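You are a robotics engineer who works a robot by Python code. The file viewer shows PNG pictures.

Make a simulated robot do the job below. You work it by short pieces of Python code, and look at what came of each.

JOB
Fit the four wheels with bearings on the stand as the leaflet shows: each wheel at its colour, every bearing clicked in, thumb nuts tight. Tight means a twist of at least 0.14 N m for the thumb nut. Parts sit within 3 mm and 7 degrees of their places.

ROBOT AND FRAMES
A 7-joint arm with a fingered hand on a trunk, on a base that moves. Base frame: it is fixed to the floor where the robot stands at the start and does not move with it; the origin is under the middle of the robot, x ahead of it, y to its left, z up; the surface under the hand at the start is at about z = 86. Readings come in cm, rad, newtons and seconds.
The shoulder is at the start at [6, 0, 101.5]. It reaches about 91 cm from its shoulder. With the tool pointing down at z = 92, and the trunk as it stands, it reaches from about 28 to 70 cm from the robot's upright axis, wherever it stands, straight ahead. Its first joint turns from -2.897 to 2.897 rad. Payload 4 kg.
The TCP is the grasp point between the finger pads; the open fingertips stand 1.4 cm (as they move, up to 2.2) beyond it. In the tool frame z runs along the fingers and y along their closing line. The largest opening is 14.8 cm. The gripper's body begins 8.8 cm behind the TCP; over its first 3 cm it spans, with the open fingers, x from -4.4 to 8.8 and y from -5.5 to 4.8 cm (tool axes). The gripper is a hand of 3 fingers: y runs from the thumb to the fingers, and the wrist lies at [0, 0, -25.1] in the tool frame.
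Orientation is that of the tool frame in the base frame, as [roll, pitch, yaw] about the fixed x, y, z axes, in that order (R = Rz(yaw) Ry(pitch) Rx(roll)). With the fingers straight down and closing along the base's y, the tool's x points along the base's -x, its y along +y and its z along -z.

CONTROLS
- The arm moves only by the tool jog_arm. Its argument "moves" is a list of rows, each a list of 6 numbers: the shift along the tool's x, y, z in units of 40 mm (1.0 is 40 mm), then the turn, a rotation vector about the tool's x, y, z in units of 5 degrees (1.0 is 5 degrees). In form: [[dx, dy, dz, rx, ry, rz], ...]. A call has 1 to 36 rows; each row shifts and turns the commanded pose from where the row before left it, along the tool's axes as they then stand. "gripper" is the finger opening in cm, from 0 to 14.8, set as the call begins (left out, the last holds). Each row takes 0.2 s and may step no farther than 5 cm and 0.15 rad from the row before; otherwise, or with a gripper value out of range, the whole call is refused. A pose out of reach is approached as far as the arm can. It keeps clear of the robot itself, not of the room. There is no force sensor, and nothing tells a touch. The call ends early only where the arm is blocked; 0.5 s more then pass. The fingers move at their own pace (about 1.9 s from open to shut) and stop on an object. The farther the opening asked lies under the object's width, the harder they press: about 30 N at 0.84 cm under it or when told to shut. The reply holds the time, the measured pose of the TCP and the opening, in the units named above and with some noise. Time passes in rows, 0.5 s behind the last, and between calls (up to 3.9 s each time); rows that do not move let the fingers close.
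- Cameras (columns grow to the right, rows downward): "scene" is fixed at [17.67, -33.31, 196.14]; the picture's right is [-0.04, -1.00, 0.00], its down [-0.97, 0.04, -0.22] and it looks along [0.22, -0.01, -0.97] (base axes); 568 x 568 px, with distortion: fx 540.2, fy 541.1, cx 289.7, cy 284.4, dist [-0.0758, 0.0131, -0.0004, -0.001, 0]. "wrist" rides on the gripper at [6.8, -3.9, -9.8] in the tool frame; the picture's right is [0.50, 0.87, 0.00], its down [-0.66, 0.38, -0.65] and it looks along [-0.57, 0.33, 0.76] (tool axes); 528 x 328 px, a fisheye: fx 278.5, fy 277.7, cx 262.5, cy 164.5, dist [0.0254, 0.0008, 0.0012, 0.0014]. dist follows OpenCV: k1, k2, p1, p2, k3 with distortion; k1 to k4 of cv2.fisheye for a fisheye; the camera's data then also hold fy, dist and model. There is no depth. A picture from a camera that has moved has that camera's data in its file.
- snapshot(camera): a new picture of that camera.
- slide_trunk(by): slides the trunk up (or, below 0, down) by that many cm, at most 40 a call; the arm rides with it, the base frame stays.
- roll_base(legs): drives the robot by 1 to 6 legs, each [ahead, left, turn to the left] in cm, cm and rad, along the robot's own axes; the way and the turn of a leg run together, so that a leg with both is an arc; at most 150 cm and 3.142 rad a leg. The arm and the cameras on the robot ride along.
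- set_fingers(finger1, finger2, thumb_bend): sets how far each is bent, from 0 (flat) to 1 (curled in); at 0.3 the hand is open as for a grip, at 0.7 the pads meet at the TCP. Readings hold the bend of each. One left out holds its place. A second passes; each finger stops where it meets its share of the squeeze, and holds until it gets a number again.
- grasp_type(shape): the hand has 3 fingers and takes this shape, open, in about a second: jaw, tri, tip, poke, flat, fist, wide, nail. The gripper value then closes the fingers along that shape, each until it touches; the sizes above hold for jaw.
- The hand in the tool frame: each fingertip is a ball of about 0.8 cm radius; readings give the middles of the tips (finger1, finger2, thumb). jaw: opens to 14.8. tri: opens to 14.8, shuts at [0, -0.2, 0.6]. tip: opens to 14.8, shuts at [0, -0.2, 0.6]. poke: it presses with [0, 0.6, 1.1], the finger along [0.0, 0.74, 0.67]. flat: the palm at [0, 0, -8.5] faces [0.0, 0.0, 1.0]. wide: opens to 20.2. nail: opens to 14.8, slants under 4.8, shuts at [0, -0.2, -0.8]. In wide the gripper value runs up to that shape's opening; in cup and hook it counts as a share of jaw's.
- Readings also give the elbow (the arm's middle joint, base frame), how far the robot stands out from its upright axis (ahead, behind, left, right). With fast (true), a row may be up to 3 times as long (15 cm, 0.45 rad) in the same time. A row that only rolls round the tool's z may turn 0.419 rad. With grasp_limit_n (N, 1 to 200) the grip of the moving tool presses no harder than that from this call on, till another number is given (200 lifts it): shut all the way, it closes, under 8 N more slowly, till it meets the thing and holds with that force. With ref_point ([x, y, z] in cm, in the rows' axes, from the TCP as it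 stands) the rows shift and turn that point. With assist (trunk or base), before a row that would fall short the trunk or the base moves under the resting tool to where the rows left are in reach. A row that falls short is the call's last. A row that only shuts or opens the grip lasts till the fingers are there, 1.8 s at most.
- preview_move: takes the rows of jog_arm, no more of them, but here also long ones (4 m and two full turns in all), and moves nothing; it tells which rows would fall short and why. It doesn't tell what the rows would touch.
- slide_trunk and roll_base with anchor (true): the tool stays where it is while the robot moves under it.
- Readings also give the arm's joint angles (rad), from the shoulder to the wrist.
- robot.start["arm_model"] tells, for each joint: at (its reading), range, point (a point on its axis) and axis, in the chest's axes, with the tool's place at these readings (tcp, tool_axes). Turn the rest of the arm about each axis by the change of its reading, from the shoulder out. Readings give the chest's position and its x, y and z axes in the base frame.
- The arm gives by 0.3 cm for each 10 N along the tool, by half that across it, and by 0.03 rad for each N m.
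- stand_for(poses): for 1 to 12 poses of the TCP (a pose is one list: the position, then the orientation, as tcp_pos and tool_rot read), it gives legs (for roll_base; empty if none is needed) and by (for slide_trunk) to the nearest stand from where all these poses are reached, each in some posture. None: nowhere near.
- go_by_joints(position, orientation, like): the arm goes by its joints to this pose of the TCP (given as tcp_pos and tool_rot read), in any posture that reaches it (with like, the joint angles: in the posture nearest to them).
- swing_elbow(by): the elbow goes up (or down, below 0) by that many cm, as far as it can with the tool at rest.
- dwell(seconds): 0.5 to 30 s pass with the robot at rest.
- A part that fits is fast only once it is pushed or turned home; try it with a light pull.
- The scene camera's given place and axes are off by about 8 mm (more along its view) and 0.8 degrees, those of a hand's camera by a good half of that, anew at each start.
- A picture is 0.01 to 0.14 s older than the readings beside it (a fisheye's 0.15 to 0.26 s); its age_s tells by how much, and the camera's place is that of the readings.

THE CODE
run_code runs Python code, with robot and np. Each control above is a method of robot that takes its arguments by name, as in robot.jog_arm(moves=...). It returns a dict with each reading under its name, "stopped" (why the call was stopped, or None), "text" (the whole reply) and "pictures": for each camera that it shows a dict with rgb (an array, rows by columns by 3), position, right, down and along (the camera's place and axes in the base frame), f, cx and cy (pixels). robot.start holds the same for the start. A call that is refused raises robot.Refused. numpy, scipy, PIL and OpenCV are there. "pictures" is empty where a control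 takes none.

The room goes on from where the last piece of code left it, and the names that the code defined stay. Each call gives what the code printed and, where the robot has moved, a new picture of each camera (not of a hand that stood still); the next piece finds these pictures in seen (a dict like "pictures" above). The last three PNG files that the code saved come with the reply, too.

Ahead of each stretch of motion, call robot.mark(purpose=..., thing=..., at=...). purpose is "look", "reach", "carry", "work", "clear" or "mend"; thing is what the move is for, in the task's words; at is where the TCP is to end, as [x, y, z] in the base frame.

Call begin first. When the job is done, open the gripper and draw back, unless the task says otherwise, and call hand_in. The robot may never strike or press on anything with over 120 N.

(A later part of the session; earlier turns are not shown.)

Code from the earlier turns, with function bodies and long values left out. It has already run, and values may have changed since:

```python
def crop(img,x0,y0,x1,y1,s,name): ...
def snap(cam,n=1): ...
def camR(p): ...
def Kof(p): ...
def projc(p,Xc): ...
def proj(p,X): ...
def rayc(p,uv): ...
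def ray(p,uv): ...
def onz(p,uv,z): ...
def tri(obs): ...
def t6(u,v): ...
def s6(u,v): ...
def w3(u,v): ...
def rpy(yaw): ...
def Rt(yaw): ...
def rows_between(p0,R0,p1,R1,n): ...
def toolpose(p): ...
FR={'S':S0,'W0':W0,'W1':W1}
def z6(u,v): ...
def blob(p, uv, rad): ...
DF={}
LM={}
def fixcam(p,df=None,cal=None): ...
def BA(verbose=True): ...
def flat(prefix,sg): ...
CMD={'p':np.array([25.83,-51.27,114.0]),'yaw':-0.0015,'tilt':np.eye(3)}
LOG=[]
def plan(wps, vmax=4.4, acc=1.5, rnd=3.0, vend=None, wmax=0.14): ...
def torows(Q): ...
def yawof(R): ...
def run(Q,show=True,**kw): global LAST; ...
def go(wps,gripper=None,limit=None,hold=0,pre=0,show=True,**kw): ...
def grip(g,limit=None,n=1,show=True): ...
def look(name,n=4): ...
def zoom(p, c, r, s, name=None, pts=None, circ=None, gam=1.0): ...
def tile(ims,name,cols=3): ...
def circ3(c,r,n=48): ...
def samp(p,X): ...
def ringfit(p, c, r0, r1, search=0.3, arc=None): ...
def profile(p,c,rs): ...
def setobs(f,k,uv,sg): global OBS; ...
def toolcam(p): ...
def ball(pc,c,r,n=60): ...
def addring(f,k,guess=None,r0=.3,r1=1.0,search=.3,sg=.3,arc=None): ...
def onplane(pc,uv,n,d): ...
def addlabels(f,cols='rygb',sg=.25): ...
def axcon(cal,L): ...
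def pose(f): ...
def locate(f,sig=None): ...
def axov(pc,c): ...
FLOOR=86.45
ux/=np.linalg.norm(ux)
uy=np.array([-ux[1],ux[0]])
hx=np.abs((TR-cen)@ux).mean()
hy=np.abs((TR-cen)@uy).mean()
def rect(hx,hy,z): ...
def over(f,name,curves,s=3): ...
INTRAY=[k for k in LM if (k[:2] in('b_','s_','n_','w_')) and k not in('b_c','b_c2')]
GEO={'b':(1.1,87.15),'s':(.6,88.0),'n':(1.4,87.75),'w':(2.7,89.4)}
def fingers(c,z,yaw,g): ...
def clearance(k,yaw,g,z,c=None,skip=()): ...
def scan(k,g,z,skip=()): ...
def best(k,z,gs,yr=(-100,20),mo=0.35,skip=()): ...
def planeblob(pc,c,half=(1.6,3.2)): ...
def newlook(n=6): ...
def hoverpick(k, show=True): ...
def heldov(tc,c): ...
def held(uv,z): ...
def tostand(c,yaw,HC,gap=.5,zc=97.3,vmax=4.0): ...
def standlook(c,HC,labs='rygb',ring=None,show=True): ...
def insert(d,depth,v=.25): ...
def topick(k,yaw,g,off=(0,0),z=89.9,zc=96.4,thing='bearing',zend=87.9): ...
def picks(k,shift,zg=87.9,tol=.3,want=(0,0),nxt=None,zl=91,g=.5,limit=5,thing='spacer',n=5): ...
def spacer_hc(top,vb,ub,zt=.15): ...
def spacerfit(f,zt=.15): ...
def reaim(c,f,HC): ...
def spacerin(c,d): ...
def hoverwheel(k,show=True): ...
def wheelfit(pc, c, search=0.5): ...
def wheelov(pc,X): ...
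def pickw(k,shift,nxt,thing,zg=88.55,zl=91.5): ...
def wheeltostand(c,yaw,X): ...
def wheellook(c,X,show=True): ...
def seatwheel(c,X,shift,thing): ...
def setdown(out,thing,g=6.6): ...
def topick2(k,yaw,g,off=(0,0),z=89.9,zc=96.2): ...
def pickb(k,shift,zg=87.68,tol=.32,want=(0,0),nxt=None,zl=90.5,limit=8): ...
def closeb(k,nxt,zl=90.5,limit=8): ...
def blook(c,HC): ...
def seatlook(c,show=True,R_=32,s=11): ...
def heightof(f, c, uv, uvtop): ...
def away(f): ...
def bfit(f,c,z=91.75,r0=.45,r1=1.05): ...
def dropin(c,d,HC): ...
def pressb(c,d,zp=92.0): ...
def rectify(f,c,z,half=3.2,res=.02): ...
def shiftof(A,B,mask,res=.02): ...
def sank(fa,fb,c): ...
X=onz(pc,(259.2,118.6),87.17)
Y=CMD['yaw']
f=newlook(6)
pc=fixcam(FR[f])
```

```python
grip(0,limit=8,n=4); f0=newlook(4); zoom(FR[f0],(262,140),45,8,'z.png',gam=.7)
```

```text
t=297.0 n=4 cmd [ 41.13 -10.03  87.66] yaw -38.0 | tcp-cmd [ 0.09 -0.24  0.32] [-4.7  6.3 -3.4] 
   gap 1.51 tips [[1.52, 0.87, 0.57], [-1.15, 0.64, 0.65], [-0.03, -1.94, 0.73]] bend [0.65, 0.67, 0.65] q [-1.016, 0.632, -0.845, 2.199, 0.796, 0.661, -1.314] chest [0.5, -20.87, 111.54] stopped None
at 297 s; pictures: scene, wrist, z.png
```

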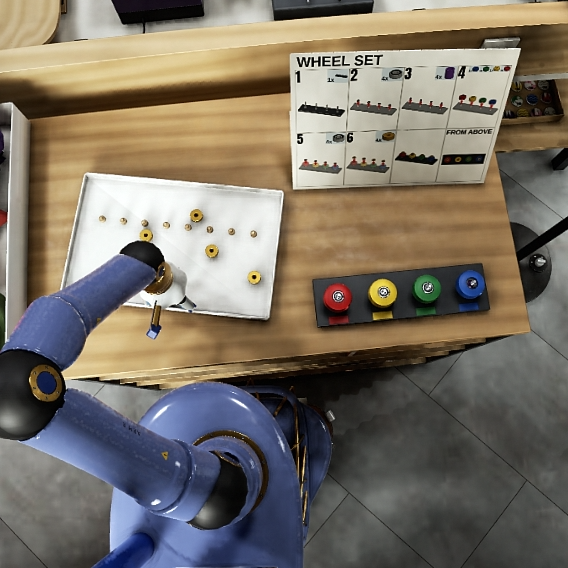

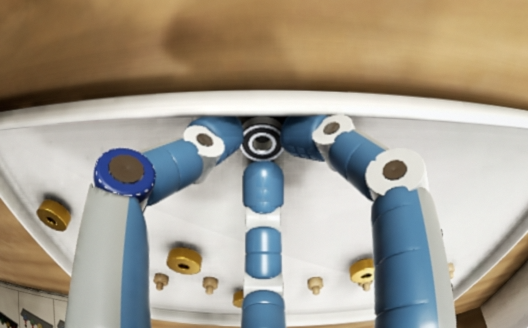

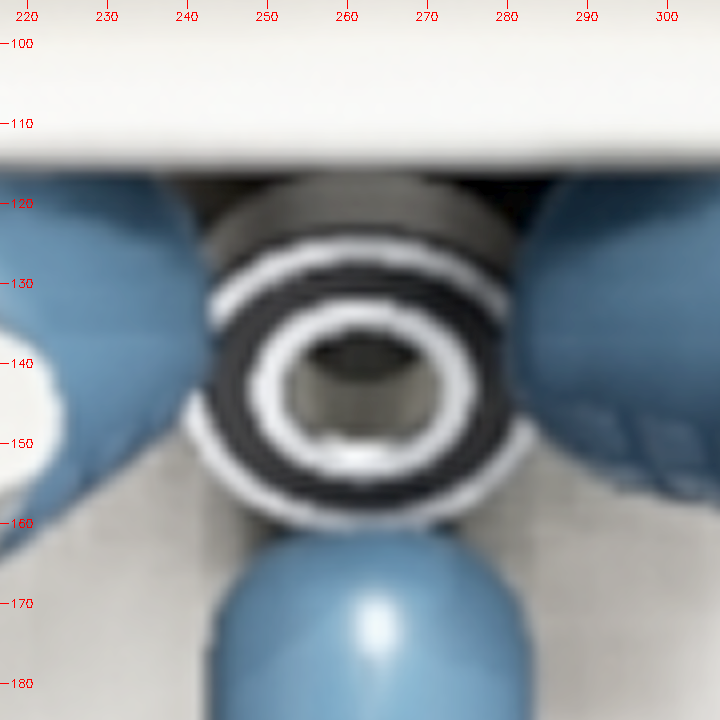

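```python
Y=CMD['yaw']; p=CMD['p'].copy()
robot.mark(purpose='carry',thing='bearing',at=[41.05,-70.25,94.2])
go([(p[0],p[1],88.5,Y,.15),(p[0],p[1],90.5,Y,.7)],hold=1,rnd=0)
f=newlook(8); zoom(FR[f],(262,140),32,11,'z.png',gam=.7)
```

```text
t=299.3 n=10 cmd [ 41.13 -10.03  90.5 ] yaw -38.0 | tcp-cmd [ 0.16 -0.14  0.1 ] [ 3.3 -0.   0.6] 
   gap 1.41 tips [[1.23, 0.72, 0.53], [-0.76, 0.37, 0.39], [0.01, -1.32, 0.48]] bend [0.67, 0.7, 0.66] q [-1.079, 0.581, -0.925, 2.197, 0.742, 0.714, -1.274] chest [0.59, -20.82, 111.38] stopped None
at 299 s; pictures: scene, wrist, z.png
```

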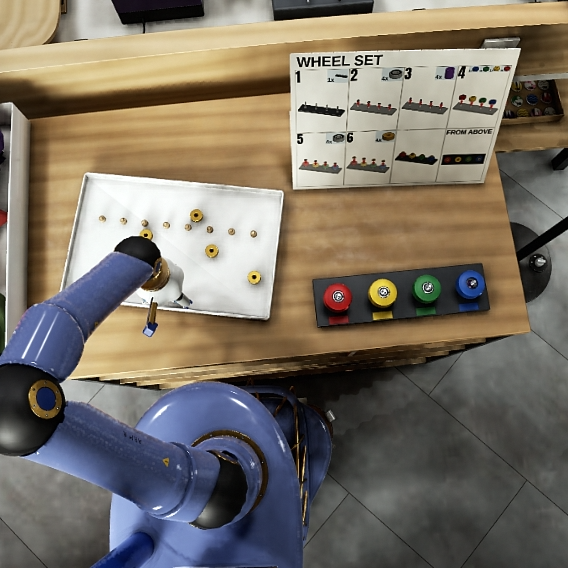

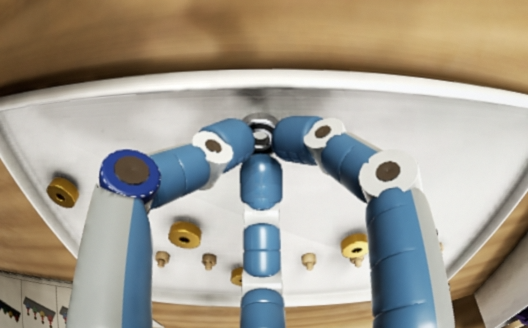

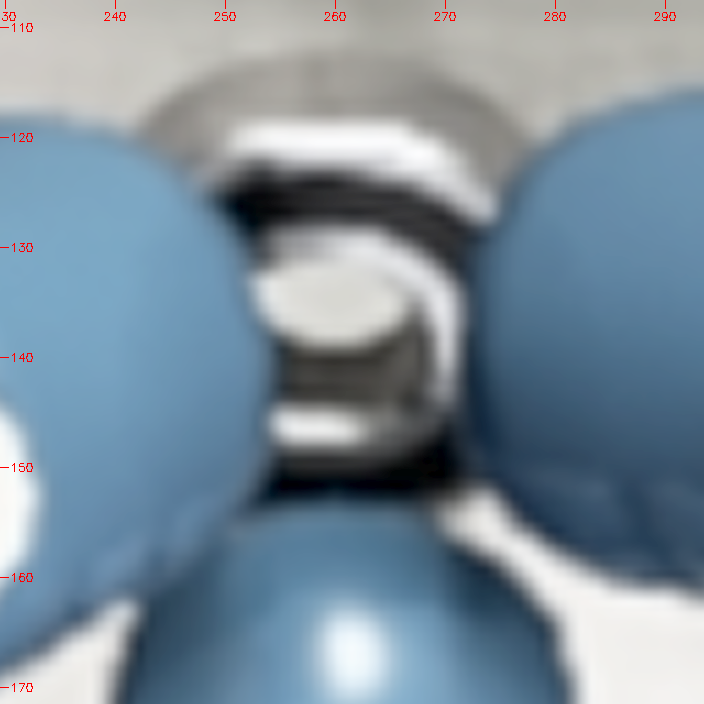

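```python
INTRAY.remove('b_b')
m=held((259.7,135.0),1.45); HC=m+[0,0,.38]; print(HC); OFFS=np.array([.33,-.05,0])
tostand('b',np.radians(-55),HC); f,d=blook('b',HC)
```

```text
[ 0.255 -0.244  1.83 ]
t=303.7 n=22 cmd [ 41.07 -70.28  95.47] yaw -55.0 | tcp-cmd [ 0.23 -0.09 -0.08] [-1.3 -1.6  1.3] 
   gap 1.41 tips [[1.2, 0.59, 0.52], [-0.76, 0.37, 0.39], [0.01, -1.32, 0.48]] bend [0.67, 0.7, 0.66] q [0.581, 1.072, -0.866, 1.016, 0.761, 1.335, -1.925] chest [0.53, -20.68, 111.36] stopped None
W142 tool [ 41.382 -70.39   95.474] -cmd [ 0.315 -0.112  0.002] tilt [-1.1 -2.9  0.2] res {'lab_b': [0.1, -0.0]}
axle-part (base) [ 0.01   0.064 -0.501]
at 304 s; pictures: scene, wrist, z.png
```

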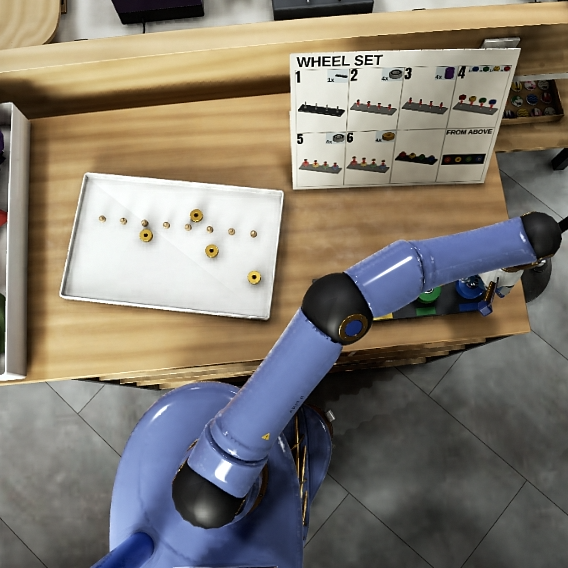

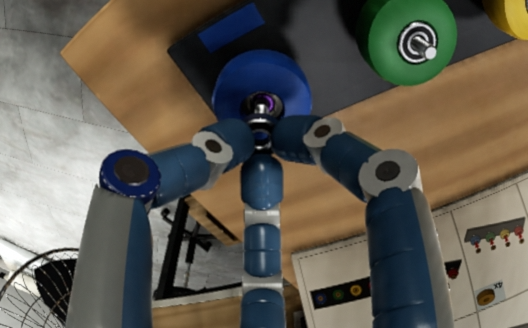

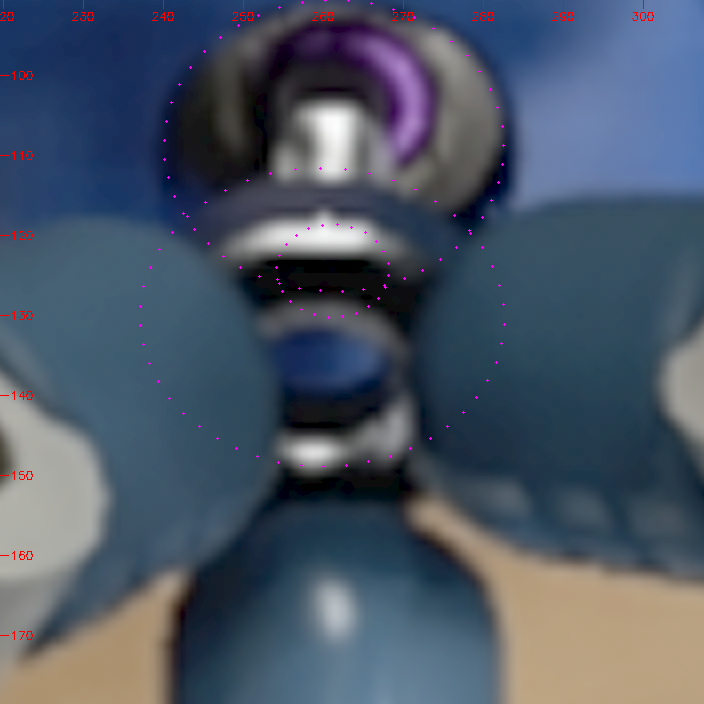

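```python
fA,d=dropin('b',d,HC)
```

```text
t=305.2 n=7 cmd [ 41.08 -70.22  94.17] yaw -55.0 | tcp-cmd [ 0.41 -0.08 -0.01] [-1.3 -1.6  1.3] 
   gap 1.41 tips [[1.2, 0.59, 0.52], [-0.76, 0.37, 0.39], [0.01, -1.32, 0.48]] bend [0.67, 0.7, 0.66] q [0.576, 1.082, -0.855, 1.04, 0.764, 1.302, -1.932] chest [0.53, -20.68, 111.36] stopped None
W143 tool [ 41.41  -70.293  94.153] -cmd [ 0.335 -0.073 -0.018] tilt [-0.9 -2.9  2.7] res {'lab_b': [-0.0, 0.1]}
axle-part (base) [-0.019 -0.032  0.82 ]
t=306.2 n=2 cmd [ 41.08 -70.22  94.17] yaw -55.0 | tcp-cmd [ 0.42 -0.07 -0.01] [-1.3 -1.6  1.3] 
   gap 2.49 tips [[1.79, 0.96, 0.56], [-1.81, 1.02, 0.64], [0.01, -2.1, 0.55]] bend [0.63, 0.63, 0.64] q [0.576, 1.082, -0.855, 1.042, 0.764, 1.302, -1.932] chest [0.53, -20.68, 111.36] stopped None
W144 tool [ 41.4   -70.239  94.143] -cmd [ 0.324 -0.019 -0.028] tilt [-1.3 -3.1  2.7] res {'lab_b': [-0.0, 0.0]}
axle-part (base) [-0.349 -0.02  -1.001]
at 306 s; pictures: scene, wrist, z0.png, z.png
```

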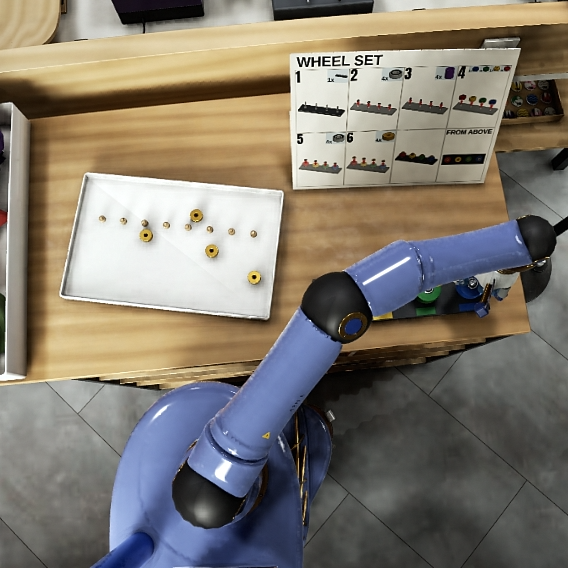

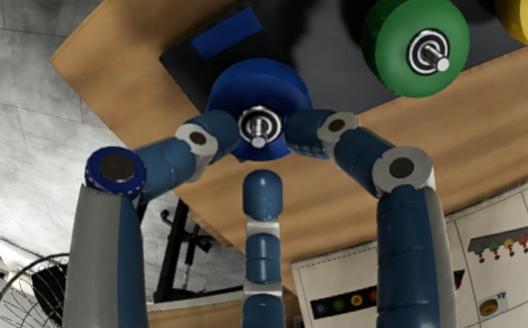

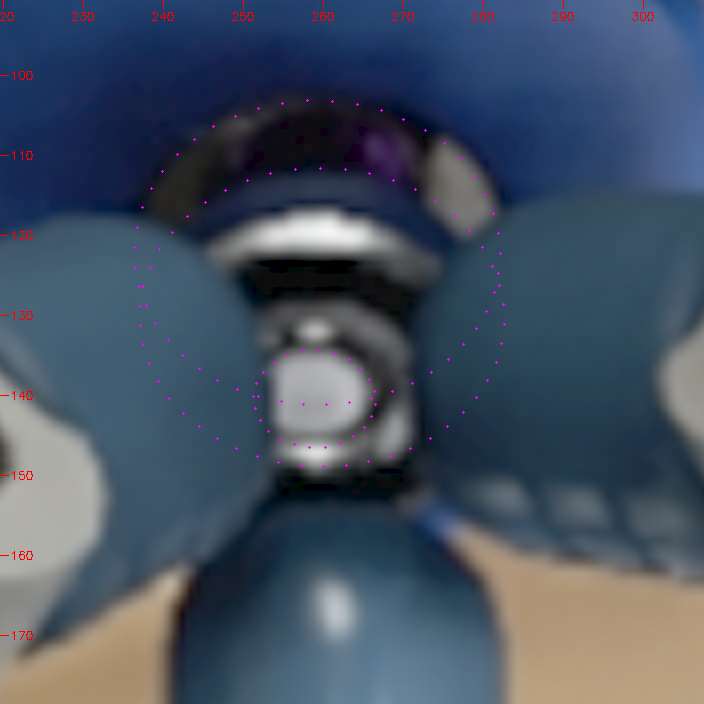

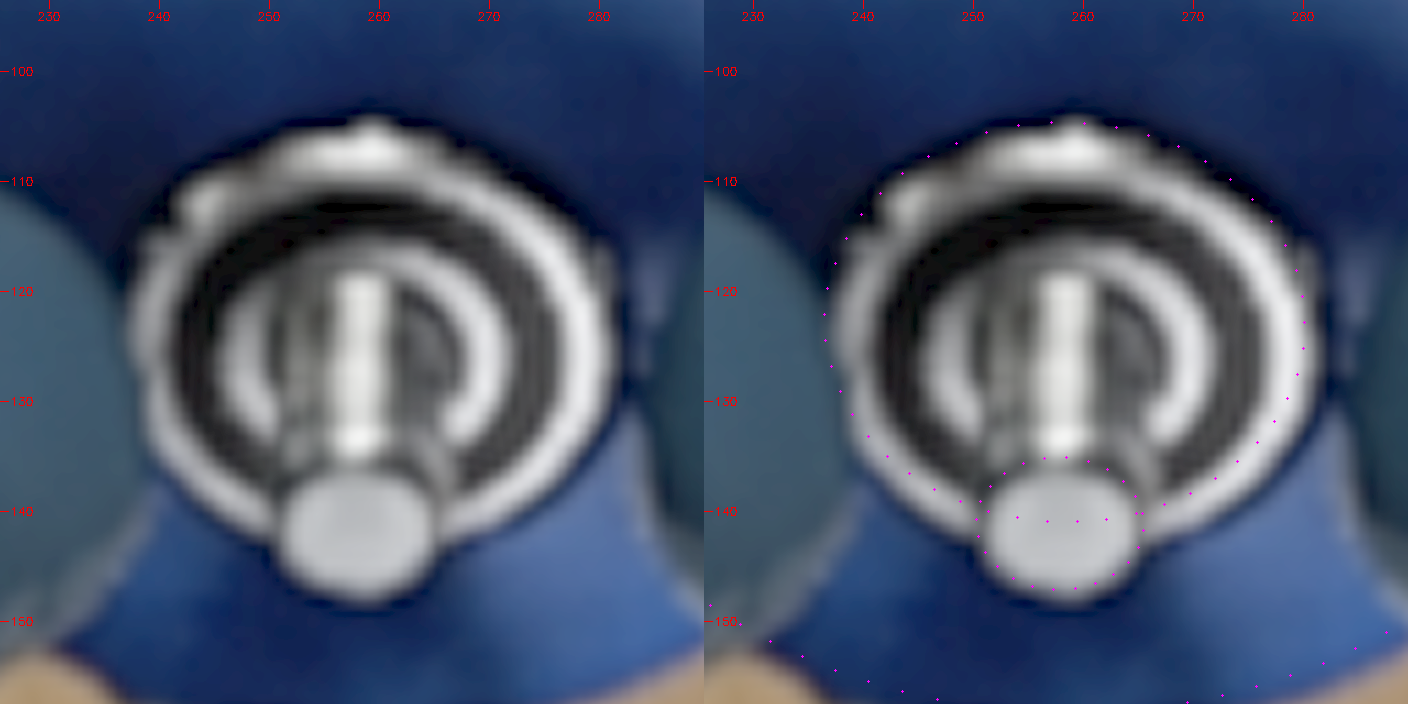

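```python
fB,d=pressb('b',d); sank(fA,fB,'b')
```

```text
t=307.8 n=5 cmd [ 40.63 -70.24  93.5 ] yaw -55.0 | tcp-cmd [ 0.4  -0.1   0.05] [-1.3 -1.6  1.3] 
   gap 0.8 tips [[0.93, 0.55, 0.46], [-0.82, 0.47, 0.5], [0.01, -1.04, 0.51]] bend [0.69, 0.7, 0.68] q [0.578, 1.082, -0.85, 1.059, 0.766, 1.285, -1.944] chest [0.53, -20.67, 111.36] stopped None
t=309.5 n=8 cmd [ 40.63 -70.24  92.  ] yaw -55.0 | tcp-cmd [ 0.36 -0.18  1.1 ] [-10.2 -11.6   3.4] 
   gap 0.83 tips [[0.94, 0.62, 0.42], [-0.82, 0.47, 0.5], [0.01, -1.04, 0.51]] bend [0.69, 0.7, 0.68] q [0.579, 1.087, -0.843, 1.066, 0.768, 1.265, -1.946] chest [0.39, -20.56, 111.56] stopped None
t=311.9 n=5 cmd [ 40.63 -70.24  94.3 ] yaw -55.0 | tcp-cmd [0.35 0.05 0.01] [-1.5 -3.   2.3] 
   gap 2.96 tips [[2.03, 1.09, 0.51], [-1.98, 1.24, 0.67], [-0.03, -2.3, 0.54]] bend [0.62, 0.62, 0.62] q [0.579, 1.066, -0.843, 1.059, 0.75, 1.293, -1.937] chest [0.61, -20.81, 111.5] stopped None
W145 tool [ 40.959 -70.21   94.348] -cmd [0.328 0.035 0.048] tilt [-1.6 -1.7  2.1] res {'lab_b': [0.0, 0.1]}
axle-part (base) [ 0.091 -0.049 -1.206]
bearing (array([-0.032,  0.025]), np.float64(0.9744965513792896)) wheel (array([-0.015, -0.034]), np.float64(0.9207756579086485)) tip (array([0.034, 0.03 ]), np.float64(0.8773348164306914)) sank (cm) vs wheel 0.025 vs tip 0.097
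at 312 s; pictures: scene, wrist, z.png
```

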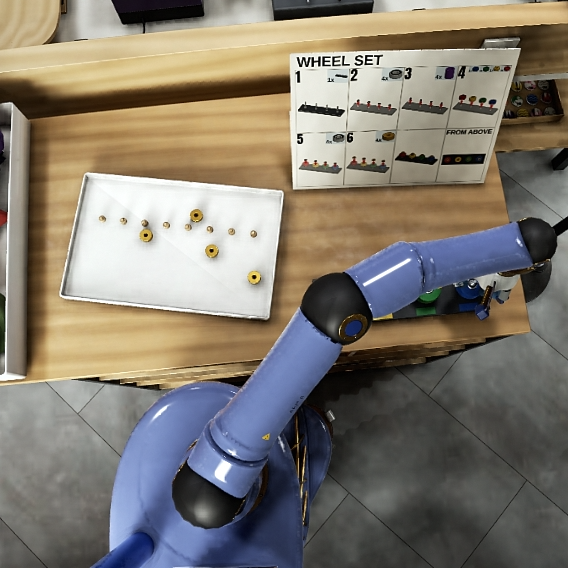

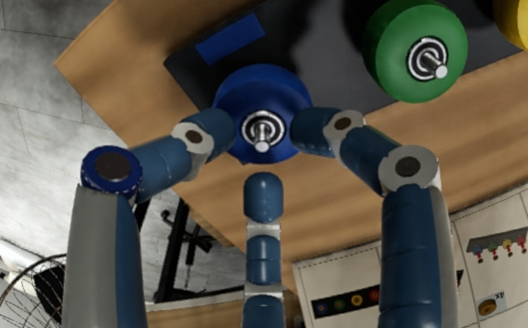

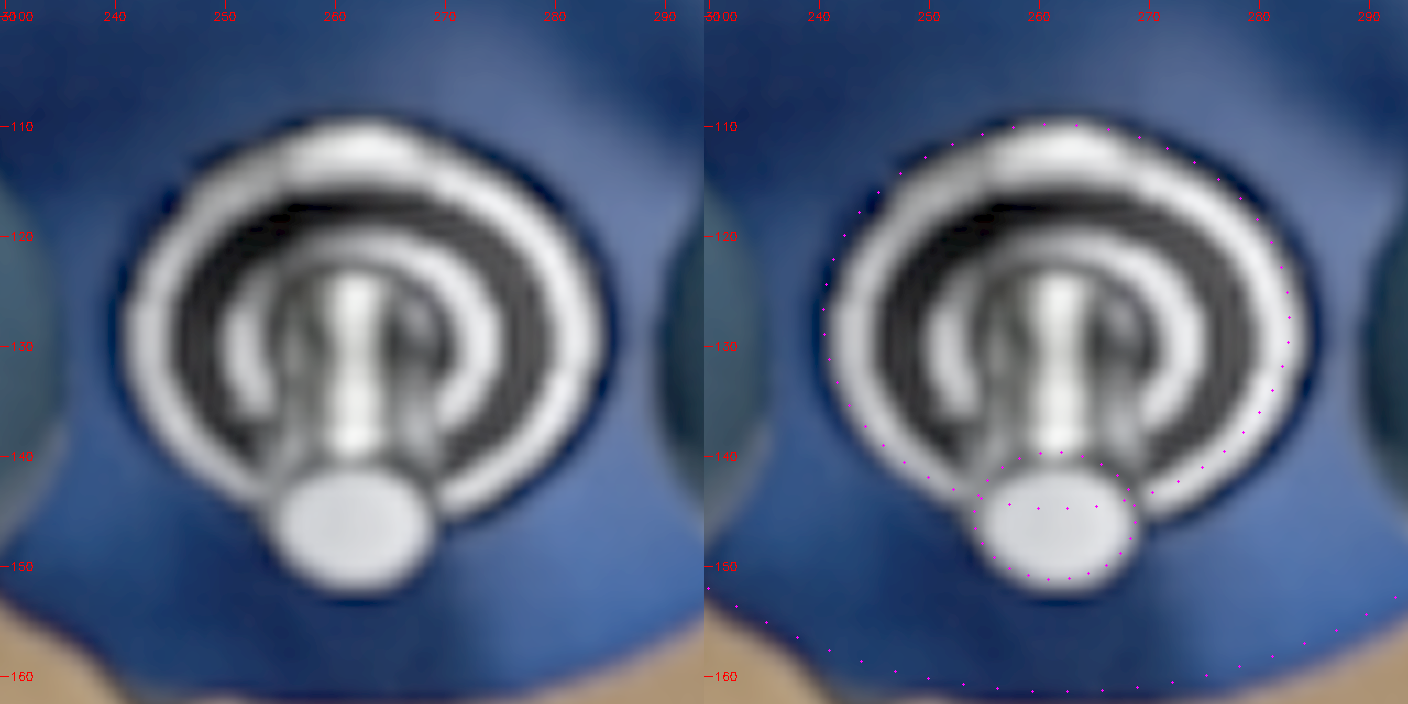

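```python
for i in range(105,146):
    f=f'W{i}'
    if f in FR:
        t,R=pose(f)
        if t[1]<-40: print(f,t.round(2))
for p,y,r in LOG:
    if p[2]<93.6 and r['clock']>225 and p[1]<-40: print(r['clock'],p.round(2),(np.array(r['tcp_pos'])-p).round(2),r['finger_gap'],r['fingertips'])
```

```text
W110 [ 39.21 -43.55  95.43]
W111 [ 39.02 -43.67  94.1 ]
W112 [ 39.04 -43.75  94.08]
W113 [ 39.2  -43.31  93.42]
W114 [ 39.21 -43.34  93.04]
W115 [ 39.24 -43.31  94.24]
W120 [ 39.74 -52.56  95.34]
W121 [ 39.59 -52.45  94.21]
W122 [ 39.6  -52.45  94.19]
W123 [ 39.79 -52.4   94.2 ]
W129 [ 40.55 -61.26  95.52]
W130 [ 40.57 -61.16  94.25]
W131 [ 40.56 -61.12  94.21]
W132 [ 40.33 -61.17  94.32]
W142 [ 41.38 -70.39  95.47]
W143 [ 41.41 -70.29  94.15]
W144 [ 41.4  -70.24  94.14]
W145 [ 40.96 -70.21  94.35]
236.1 [ 38.94 -43.19  93.45] [ 0.21 -0.02  0.09] 0.6 [[0.77, 0.44, 0.45], [-0.9, 0.51, 0.56], [0.06, -0.98, 0.69]]
237.8 [ 38.94 -43.19  92.05] [ 0.25 -0.06  1.18] 0.9 [[0.76, 0.48, 0.37], [-0.78, 0.45, 0.39], [0.05, -0.89, 0.51]]
238.9 [ 38.94 -43.19  93.5 ] [ 0.28 -0.23  0.01] 0.59 [[0.87, 0.57, 0.53], [-0.84, 0.62, 0.57], [0.08, -0.96, 0.52]]
256.6 [ 39.46 -52.27  93.5 ] [0.4  0.02 0.05] 0.81 [[0.88, 0.45, 0.54], [-0.78, 0.47, 0.55], [0.0, -0.99, 0.54]]
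258.3 [ 39.46 -52.27  92.  ] [ 0.36 -0.04  1.23] 0.82 [[0.89, 0.39, 0.55], [-0.78, 0.47, 0.55], [0.0, -0.99, 0.54]]
259.4 [ 39.46 -52.27  93.4 ] [ 0.46 -0.05  0.  ] 0.57 [[0.81, 0.45, 0.59], [-0.91, 0.6, 0.6], [0.0, -0.99, 0.54]]
278.5 [ 39.98 -61.24  93.5 ] [ 0.37 -0.01  0.12] 0.8 [[0.72, 0.48, 0.53], [-0.95, 0.51, 0.5], [-0.05, -1.0, 0.5]]
280.1 [ 39.98 -61.24  92.  ] [0.4  0.01 1.04] 1.02 [[0.97, 0.44, 0.4], [-0.81, 0.54, 0.36], [-0.05, -1.0, 0.5]]
281.1 [ 39.98 -61.24  93.4 ] [ 0.27 -0.08 -0.09] 0.83 [[0.93, 0.41, 0.52], [-0.88, 0.62, 0.65], [-0.05, -1.0, 0.5]]
307.8 [ 40.63 -70.24  93.5 ] [ 0.4  -0.1   0.05] 0.8 [[0.93, 0.55, 0.46], [-0.82, 0.47, 0.5], [0.01, -1.04, 0.51]]
309.5 [ 40.63 -70.24  92.  ] [ 0.36 -0.18  1.1 ] 0.83 [[0.94, 0.62, 0.42], [-0.82, 0.47, 0.5], [0.01, -1.04, 0.51]]
310.5 [ 40.63 -70.24  93.4 ] [ 0.4  -0.15 -0.13] 0.65 [[0.96, 0.61, 0.54], [-0.82, 0.47, 0.5], [0.01, -1.04, 0.51]]
at 312 s; pictures: none, as the robot has not moved
```

```python
from PIL import Image
def rz(f,c,half=1.8,res=.01,z=91.75,gam=.6):
    A,U,V=rectify(f,c,z,half,res); return (255*(np.clip(A,0,255)/255)**gam).astype(np.uint8)
prs=[('r','W112','W115'),('y','W122','W123'),('g','W131','W132'),('b','W144','W145')]
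im=np.vstack([np.hstack([rz(p[i],p[0]) for p in prs]) for i in (1,2)]); Image.fromarray(im).save('z.png')
im=np.vstack([np.hstack([rz(p[i],p[0],3.6,.02) for p in prs]) for i in (1,2)]); Image.fromarray(im).save('z2.png')
```

```text
at 312 s; pictures: z.png, z2.png
```

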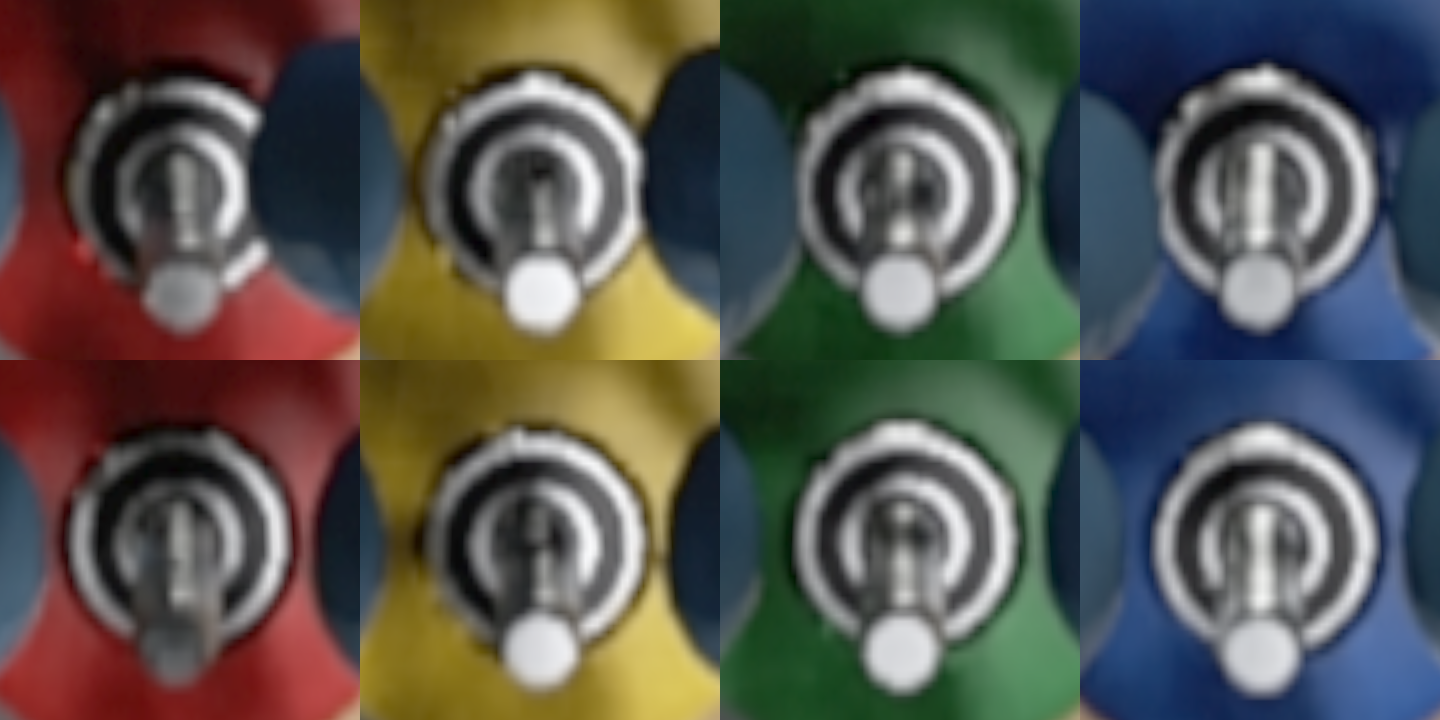

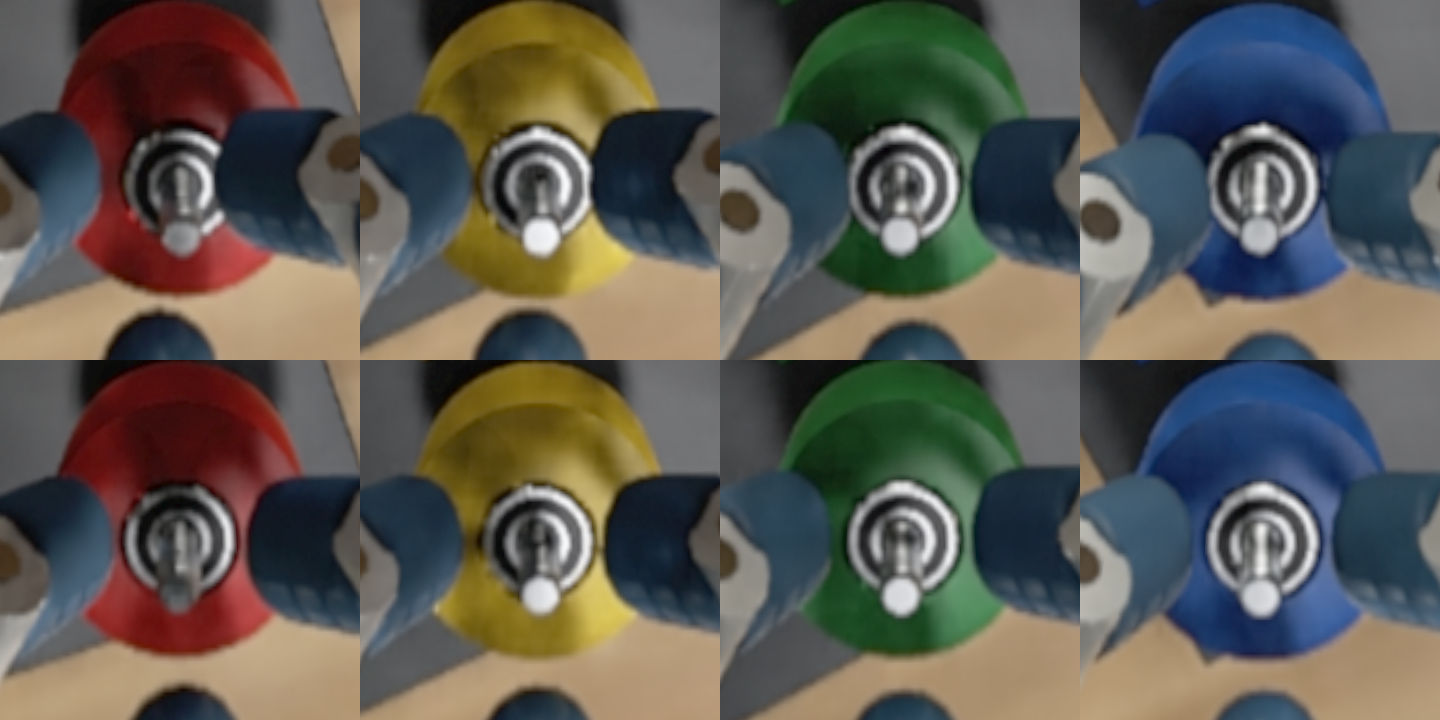

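```python
from scipy.optimize import minimize
from scipy import ndimage as ndi
def edgecirc(f,c,z,cen0,r0,sign,angs,w=.09):
    # fit a circle to edge points in the rectified view
    A,U,V=rectify(f,c,z,2.0,.01); G=A.astype(float).mean(2); G=ndi.gaussian_filter(G,2); pts=[]
    cu,cv=cen0
    for it in range(3):
        pts=[]
        for a in angs:
            rr=np.arange(r0-w,r0+w,.005); u=cu+rr*np.cos(a); v=cv+rr*np.sin(a)
            pr=ndi.map_coordinates(G,[(v+2)/.01,(u+2)/.01],order=1); g=sign*np.gradient(ndi.gaussian_filter1d(pr,3)); i=np.argmax(g); pts.append((u[i],v[i],max(g[i],0)))
        P=np.array(pts); r=minimize(lambda x:np.sum(P[:,2]*np.minimum((np.hypot(P[:,0]-x[0],P[:,1]-x[1])-x[2])**2,.05**2)),[cu,cv,r0],method='Nelder-Mead',options=dict(xatol=1e-4,fatol=1e-9)); cu,cv,rr_=r.x
    return np.array([cu,cv,rr_])
for c,fa,fb in prs:
    o=[]
    for f in (fa,fb):
        s=edgecirc(f,c,91.75,(0,.05),.87,+1,np.radians(np.r_[120:421:5]))
        t=edgecirc(f,c,93.15,(0,0.03),.38,-1,np.radians(np.r_[0:360:8]),.12)
        o.append((s.round(3),t.round(3),round((s[1]-t[1])/.68,3)))
    print(c,o)
```

```text
r [(array([-0.018,  0.101,  0.913]), array([-0.043,  0.041,  0.304]), np.float64(0.088)), (array([-0.013,  0.008,  0.906]), array([ 0.01 , -0.021,  0.326]), np.float64(0.042))]
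y [(array([-0.043,  0.113,  0.913]), array([-0.011,  0.011,  0.309]), np.float64(0.15)), (array([-0.056,  0.045,  0.904]), array([-0.007,  0.014,  0.38 ]), np.float64(0.046))]
g [(array([0.036, 0.111, 0.916]), array([0.022, 0.033, 0.305]), np.float64(0.115)), (array([ 0.046, -0.001,  0.91 ]), array([0.021, 0.024, 0.309]), np.float64(-0.036))]
b [(array([0.018, 0.083, 0.918]), array([0.007, 0.04 , 0.307]), np.float64(0.063)), (array([0.04 , 0.054, 0.914]), array([0.014, 0.056, 0.311]), np.float64(-0.003))]
at 312 s; pictures: none, as the robot has not moved
```

```python
def edgec2(G,half,res,cen0,r0,sign,angs,w,sm=2):
    G=ndi.gaussian_filter(G,sm); cu,cv=cen0
    for it in range(3):
        pts=[]
        for a in angs:
            rr=np.arange(r0-w,r0+w,.005); u=cu+rr*np.cos(a); v=cv+rr*np.sin(a)
            pr=ndi.map_coordinates(G,[(v+half)/res,(u+half)/res],order=1); g=np.gradient(ndi.gaussian_filter1d(pr,4)); g=np.abs(g) if sign==0 else sign*g; i=np.argmax(g); pts.append((u[i],v[i],1))
        P=np.array(pts); r=minimize(lambda x:np.sum(np.minimum((np.hypot(P[:,0]-x[0],P[:,1]-x[1])-x[2])**2,.04**2))+ (x[2]-r0)**2*FIX,[cu,cv,r0],method='Nelder-Mead',options=dict(xatol=1e-4,fatol=1e-9)); cu,cv,rr_=r.x
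    return np.array([cu,cv,rr_]),P
def chroma(A,c):
    A=A.astype(float); R,G,B=A[...,0],A[...,1],A[...,2]
    return {'r':R-(G+B)/2-abs(G-B),'y':(R+G)/2-B-abs(R-G)*1.2,'g':G-(R+B)/2,'b':B-(R+G)/2}[c]
ims=[]
for c,fa,fb in prs:
    row=[]
    for f in (fa,fb):
        A,U,V=rectify(f,c,91.75,4.0,.01); L=A.astype(float).mean(2); FIX=0
        s,Ps=edgec2(L,4,.01,(0,.05),.91,+1,np.radians(np.r_[120:421:5]),.09)
        prof=lambda G,u0:ndi.map_coordinates(ndi.gaussian_filter(G,(1,12)),[np.arange(800),np.full(800,(u0+4)/.01)],order=1)
        pl=prof(L,s[0]); pcx=prof(chroma(A,c),s[0]); vv=np.arange(800)*.01-4
        def ed(p,a,b,sg):
            g=sg*np.gradient(ndi.gaussian_filter1d(p,3)) if sg else abs(np.gradient(ndi.gaussian_filter1d(p,3))); m=(vv>a)&(vv<b); i=np.argmax(np.where(m,g,-9)); lo=max(i-8,0); w_=np.clip(g[lo:i+9]-g[i]*.5,0,None); return (vv[lo:i+9]*w_).sum()/w_.sum()
        far=ed(pcx,2.0,2.6,-1); farL=ed(pl,2.0,2.6,0); near=ed(pcx,-3.9,-3.2,+1); neartop=ed(pl,-3.0,-2.5,0); band=ed(pl,-1.35,-.95,+1); sealtop=ed(pl,-1.0,-.7,-1)
        print(c,f,'seal',s.round(3),'far',round(far-s[1],3),round(farL-s[1],3),'near bottom',round(near-s[1],3),'near top',round(neartop-s[1],3),'band',round(band-s[1],3),'sealtop',round(sealtop-s[1],3))
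```

```text
r W112 seal [-0.019  0.101  0.919] far 2.196 2.229 near bottom -3.702 near top -2.875 band -1.071 sealtop -0.9
r W115 seal [-0.014  0.007  0.908] far 2.293 2.332 near bottom -3.589 near top -2.801 band -1.056 sealtop -0.904
y W122 seal [-0.046  0.116  0.916] far 2.267 2.459 near bottom -3.71 near top -2.871 band -1.14 sealtop -0.917
y W123 seal [-0.056  0.046  0.905] far 2.314 2.348 near bottom -3.598 near top -2.787 band -1.088 sealtop -0.895
g W131 seal [0.039 0.115 0.921] far 2.205 2.245 near bottom -3.694 near top -2.881 band -1.168 sealtop -0.92
g W132 seal [ 0.047 -0.002  0.91 ] far 2.306 2.365 near bottom -3.62 near top -2.806 band -1.157 sealtop -0.911
b W144 seal [0.021 0.092 0.928] far 2.321 2.335 near bottom -3.619 near top -2.866 band -1.176 sealtop -0.967
b W145 seal [0.041 0.055 0.917] far 2.337 2.343 near bottom -3.655 near top -2.75 band -1.17 sealtop -0.918
at 312 s; pictures: none, as the robot has not moved
```

```python
# closest views of the nuts
res=[]
for f in FR:
    if not f.startswith('W'): continue
    try: pc=fixcam(FR[f],DF.get(f))
    except Exception as e: continue
    for k in ['n_a','n_b','n_c','n_d']:
        uv=proj(pc,LM[k])[0]; D=np.linalg.norm(np.array(pc['position'])-LM[k])
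        if 20<uv[0]<508 and 20<uv[1]<308: res.append((round(D,1),f,k,uv.round()))
res.sort(key=lambda x:x[0]); print(res[:24])
for p,y,r in LOG:
    if r['clock']>225 and p[1]<-40 and p[2]<93.6: print(p.round(1),round(np.degrees(y)),r['joint angles'])
```

```text
[(np.float64(10.4), 'W35', 'n_d', array([297.,  74.])), (np.float64(11.2), 'W56', 'n_d', array([370.,  80.])), (np.float64(11.2), 'W57', 'n_d', array([370.,  80.])), (np.float64(11.9), 'W41', 'n_b', array([371., 118.])), (np.float64(11.9), 'W42', 'n_a', array([111.,  84.])), (np.float64(11.9), 'W42', 'n_b', array([371., 118.])), (np.float64(12.0), 'W41', 'n_a', array([111.,  84.])), (np.float64(12.2), 'W34', 'n_d', array([290.,  61.])), (np.float64(12.8), 'W117', 'n_c', array([154., 141.])), (np.float64(12.9), 'W55', 'n_d', array([351.,  60.])), (np.float64(12.9), 'W118', 'n_c', array([159., 140.])), (np.float64(13.4), 'W36', 'n_d', array([290.,  47.])), (np.float64(13.7), 'W40', 'n_a', array([131.,  60.])), (np.float64(13.7), 'W40', 'n_b', array([358.,  90.])), (np.float64(13.9), 'W58', 'n_d', array([352.,  54.])), (np.float64(14.1), 'W63', 'n_c', array([134., 166.])), (np.float64(14.2), 'W64', 'n_c', array([133., 167.])), (np.float64(14.3), 'W116', 'n_c', array([160., 117.])), (np.float64(14.4), 'W3', 'n_b', array([ 57., 112.])), (np.float64(14.4), 'W56', 'n_c', array([135., 167.])), (np.float64(14.4), 'W57', 'n_c', array([135., 167.])), (np.float64(14.6), 'W119', 'n_c', array([168., 112.])), (np.float64(14.7), 'W43', 'n_b', array([350.,  80.])), (np.float64(14.8), 'W43', 'n_a', array([140.,  52.]))]
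[ 38.9 -43.2  93.4] -45 [-0.18, 0.6, -0.969, 2.061, 0.681, 0.836, -1.984]
[ 38.9 -43.2  92. ] -45 [-0.164, 0.607, -0.951, 2.059, 0.691, 0.826, -1.993]
[ 38.9 -43.2  93.5] -45 [-0.169, 0.597, -0.958, 2.058, 0.674, 0.834, -1.979]
[ 39.5 -52.3  93.5] -52 [0.08, 0.74, -0.93, 1.817, 0.723, 0.963, -1.995]
[ 39.5 -52.3  92. ] -52 [0.087, 0.744, -0.916, 1.822, 0.73, 0.946, -2.0]
[ 39.5 -52.3  93.4] -52 [0.073, 0.747, -0.939, 1.822, 0.735, 0.963, -2.004]
[ 40.  -61.2  93.5] -55 [0.309, 0.904, -0.908, 1.504, 0.759, 1.112, -1.995]
[ 40.  -61.2  92. ] -55 [0.316, 0.911, -0.895, 1.506, 0.766, 1.093, -1.998]
[ 40.  -61.2  93.4] -55 [0.312, 0.899, -0.897, 1.513, 0.754, 1.1, -1.993]
[ 40.6 -70.2  93.5] -55 [0.578, 1.082, -0.85, 1.059, 0.766, 1.285, -1.944]
[ 40.6 -70.2  92. ] -55 [0.579, 1.087, -0.843, 1.066, 0.768, 1.265, -1.946]
[ 40.6 -70.2  93.4] -55 [0.583, 1.084, -0.84, 1.058, 0.759, 1.279, -1.941]
at 312 s; pictures: none, as the robot has not moved
```

```python
ims=[]
for f,k in [('W35','n_d'),('W56','n_d'),('W41','n_b'),('W42','n_a'),('W117','n_c'),('W141','n_b')]:
    pc=fixcam(FR[f],DF.get(f)); ims.append(zoom(FR[f],proj(pc,LM[k]-[0,0,.5])[0],45,5,gam=.8,circ=[proj(pc,circ3(LM[k],1.4)),proj(pc,circ3(np.r_[LM[k][:2],86.47],1.4))]))
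Image.fromarray(np.vstack([np.hstack([np.array(i) for i in ims[:3]]),np.hstack([np.array(i) for i in ims[3:]])])).save('z.png')
for k in ['n_a','n_b','n_c','n_d']: print(LM[k]); scan(k,4.2,87.95)
print({k:v.round(2) for k,v in LM.items() if k[0]=='p'})
```

```text
[ 44.647 -26.571  87.766]
n_a 4.2 -100:0.02wall -90:0.28wall -80:0.63wall -70:1.05wall -60:0.80wall -50:0.42wall -40:0.12wall -30:-0.09wall -20:-0.23wall -10:-0.29wall 0:-0.27wall 10:-0.15wall
[ 50.66  -17.756  87.777]
n_b 4.2 -100:1.97p3 -90:1.67p2 -80:1.48p2 -70:1.47p2 -60:1.53p3 -50:1.08p3 -40:0.73p3 -30:0.53p3 -20:0.52p3 -10:0.70p3 0:1.04p3 10:1.48p3
[ 58.627 -14.439  87.778]
n_c 4.2 -100:-0.11p4 -90:0.36p4 -80:0.82p3 -70:0.36p3 -60:-0.02p3 -50:-0.22p3 -40:-0.17p3 -30:-0.34p4 -20:-0.60p4 -10:-0.92p4 0:-0.84p4 10:-0.53p4
[54.568 -3.776 87.776]
n_d 4.2 -100:0.46p5 -90:0.37p5 -80:0.49p5 -70:0.79p5 -60:0.44p6 -50:-0.04p6 -40:-0.48p6 -30:-0.79p6 -20:-0.92p6 -10:-0.65p6 0:-0.38p6 10:0.09p6
{'p1': array([ 54.28, -26.56,  86.98]), 'p2': array([ 54.96, -21.93,  86.99]), 'p3': array([ 55.58, -17.28,  86.99]), 'p4': array([ 56.29, -12.64,  86.98]), 'p8': array([58.87,  5.98, 87.  ]), 'p5': array([56.9 , -7.97, 86.99]), 'p6': array([57.56, -3.32, 87.  ]), 'p7': array([58.22,  1.33, 87.  ])}
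at 312 s; pictures: z.png
```

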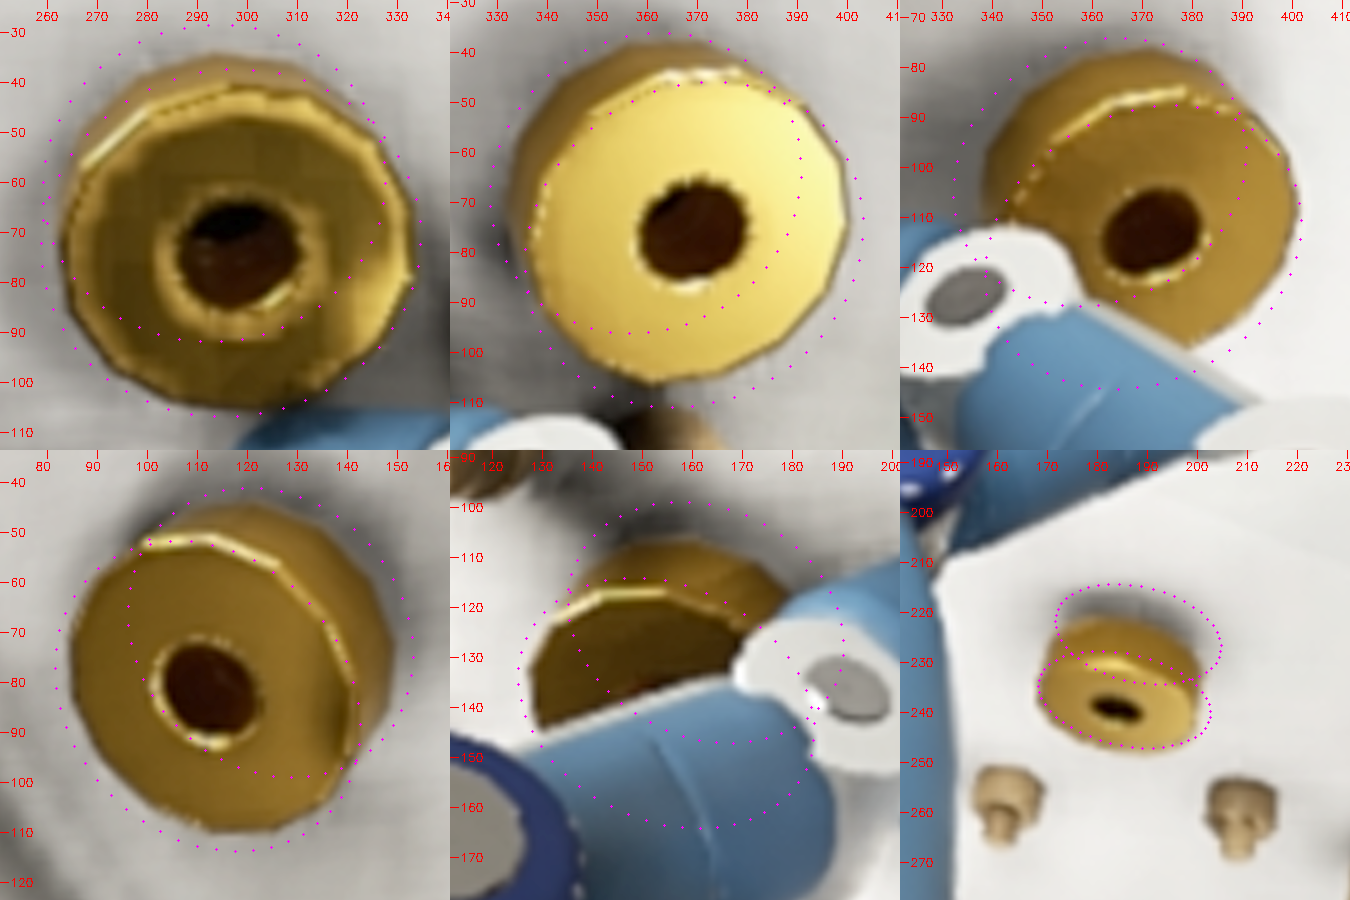

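```python
GEO['n']=(1.3,87.75)
scan('n_a',3.7,87.95)
topick('n_a',np.radians(-55),3.7,z=90.2,thing='thumb nut',zend=88.0)
d=hoverpick('n_a')
```

```text
n_a 3.7 -100:0.19wall -90:0.45wall -80:0.78wall -70:1.17wall -60:0.94wall -50:0.58wall -40:0.29wall -30:0.09wall -20:-0.04wall -10:-0.09wall 0:-0.07wall 10:0.02wall
t=315.7 n=18 cmd [ 44.5  -26.57  90.2 ] yaw -55.0 | tcp-cmd [0.24 0.02 0.19] [-1.5 -3.   2.3] 
   gap 3.66 tips [[2.3, 1.31, 0.56], [-2.27, 1.34, 0.57], [-0.01, -2.6, 0.57]] bend [0.6, 0.6, 0.6] q [-0.625, 0.656, -0.942, 2.122, 0.792, 0.763, -1.45] chest [0.65, -20.81, 111.51] stopped None
W146 n_a seen at [ 44.634 -26.365  87.766] fit 0.9 tool [ 44.591 -26.423  90.186] -cmd [ 0.094  0.148 -0.014] part-tool [ 0.043  0.059 -2.42 ]
at 316 s; pictures: scene, wrist, z.png
```

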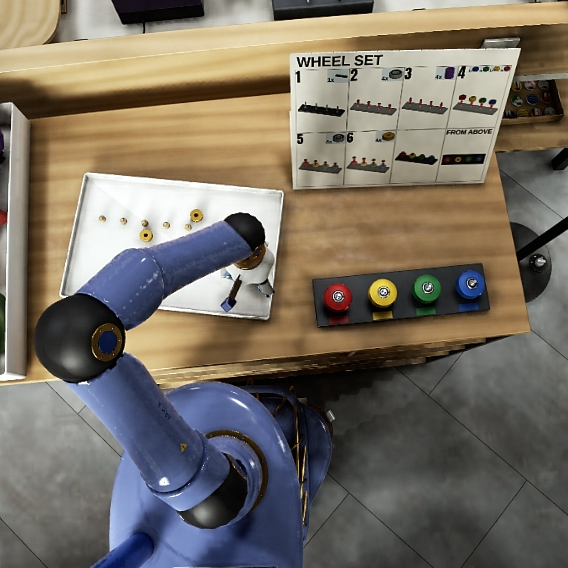

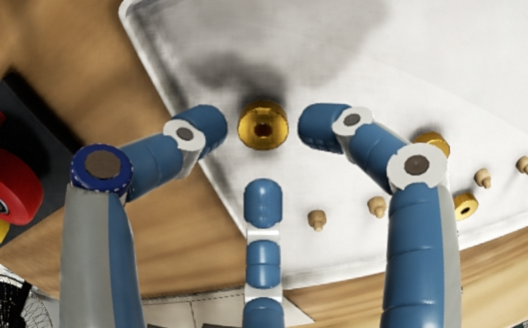

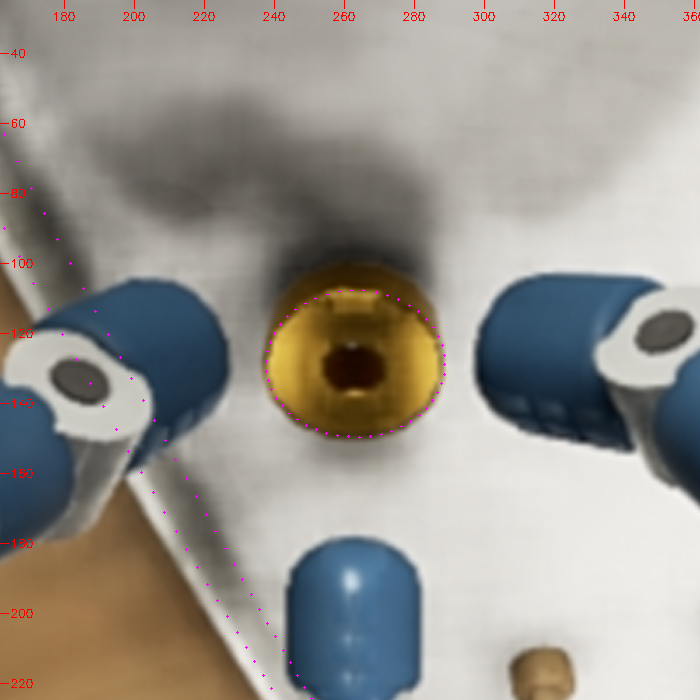

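```python
f=picks('n_a',d[:2],zg=87.92,g=1.0,limit=7,thing='thumb nut',nxt=[39.3,-43.3,94.7],n=4)
```

```text
t=317.2 n=6 cmd [ 44.54 -26.51  87.92] yaw -55.0 | tcp-cmd [0.04 0.08 0.04] [-1.5 -3.   2.3] 
   gap 3.64 tips [[2.3, 1.31, 0.56], [-2.27, 1.34, 0.57], [-0.01, -2.6, 0.57]] bend [0.6, 0.6, 0.6] q [-0.588, 0.703, -0.894, 2.124, 0.862, 0.724, -1.501] chest [0.65, -20.79, 111.39] stopped None
W147 n_a seen at [ 44.768 -26.569  87.766] fit 0.88 tool [ 44.772 -26.577  87.957] -cmd [ 0.232 -0.065  0.037] part-tool [-0.004  0.008 -0.191]
t=318.6 n=4 cmd [ 44.54 -26.51  87.92] yaw -55.0 | tcp-cmd [0.05 0.07 0.01] [-1.5 -3.   2.3] 
   gap 2.27 tips [[1.59, 0.89, 0.47], [-1.51, 0.92, 0.48], [-0.03, -1.81, 0.63]] bend [0.64, 0.64, 0.64] q [-0.586, 0.705, -0.894, 2.124, 0.862, 0.724, -1.501] chest [0.66, -20.79, 111.39] stopped None
t=320.1 n=6 cmd [ 44.54 -26.51  91.  ] yaw -55.0 | tcp-cmd [ 0.21 -0.02  0.17] [-1.5 -3.   2.3] 
   gap 2.27 tips [[1.59, 0.89, 0.47], [-1.73, 0.89, 0.54], [-0.03, -1.81, 0.63]] bend [0.65, 0.64, 0.64] q [-0.641, 0.644, -0.965, 2.115, 0.773, 0.782, -1.433] chest [0.66, -20.78, 111.39] stopped None
at 320 s; pictures: scene, wrist, z.png
```

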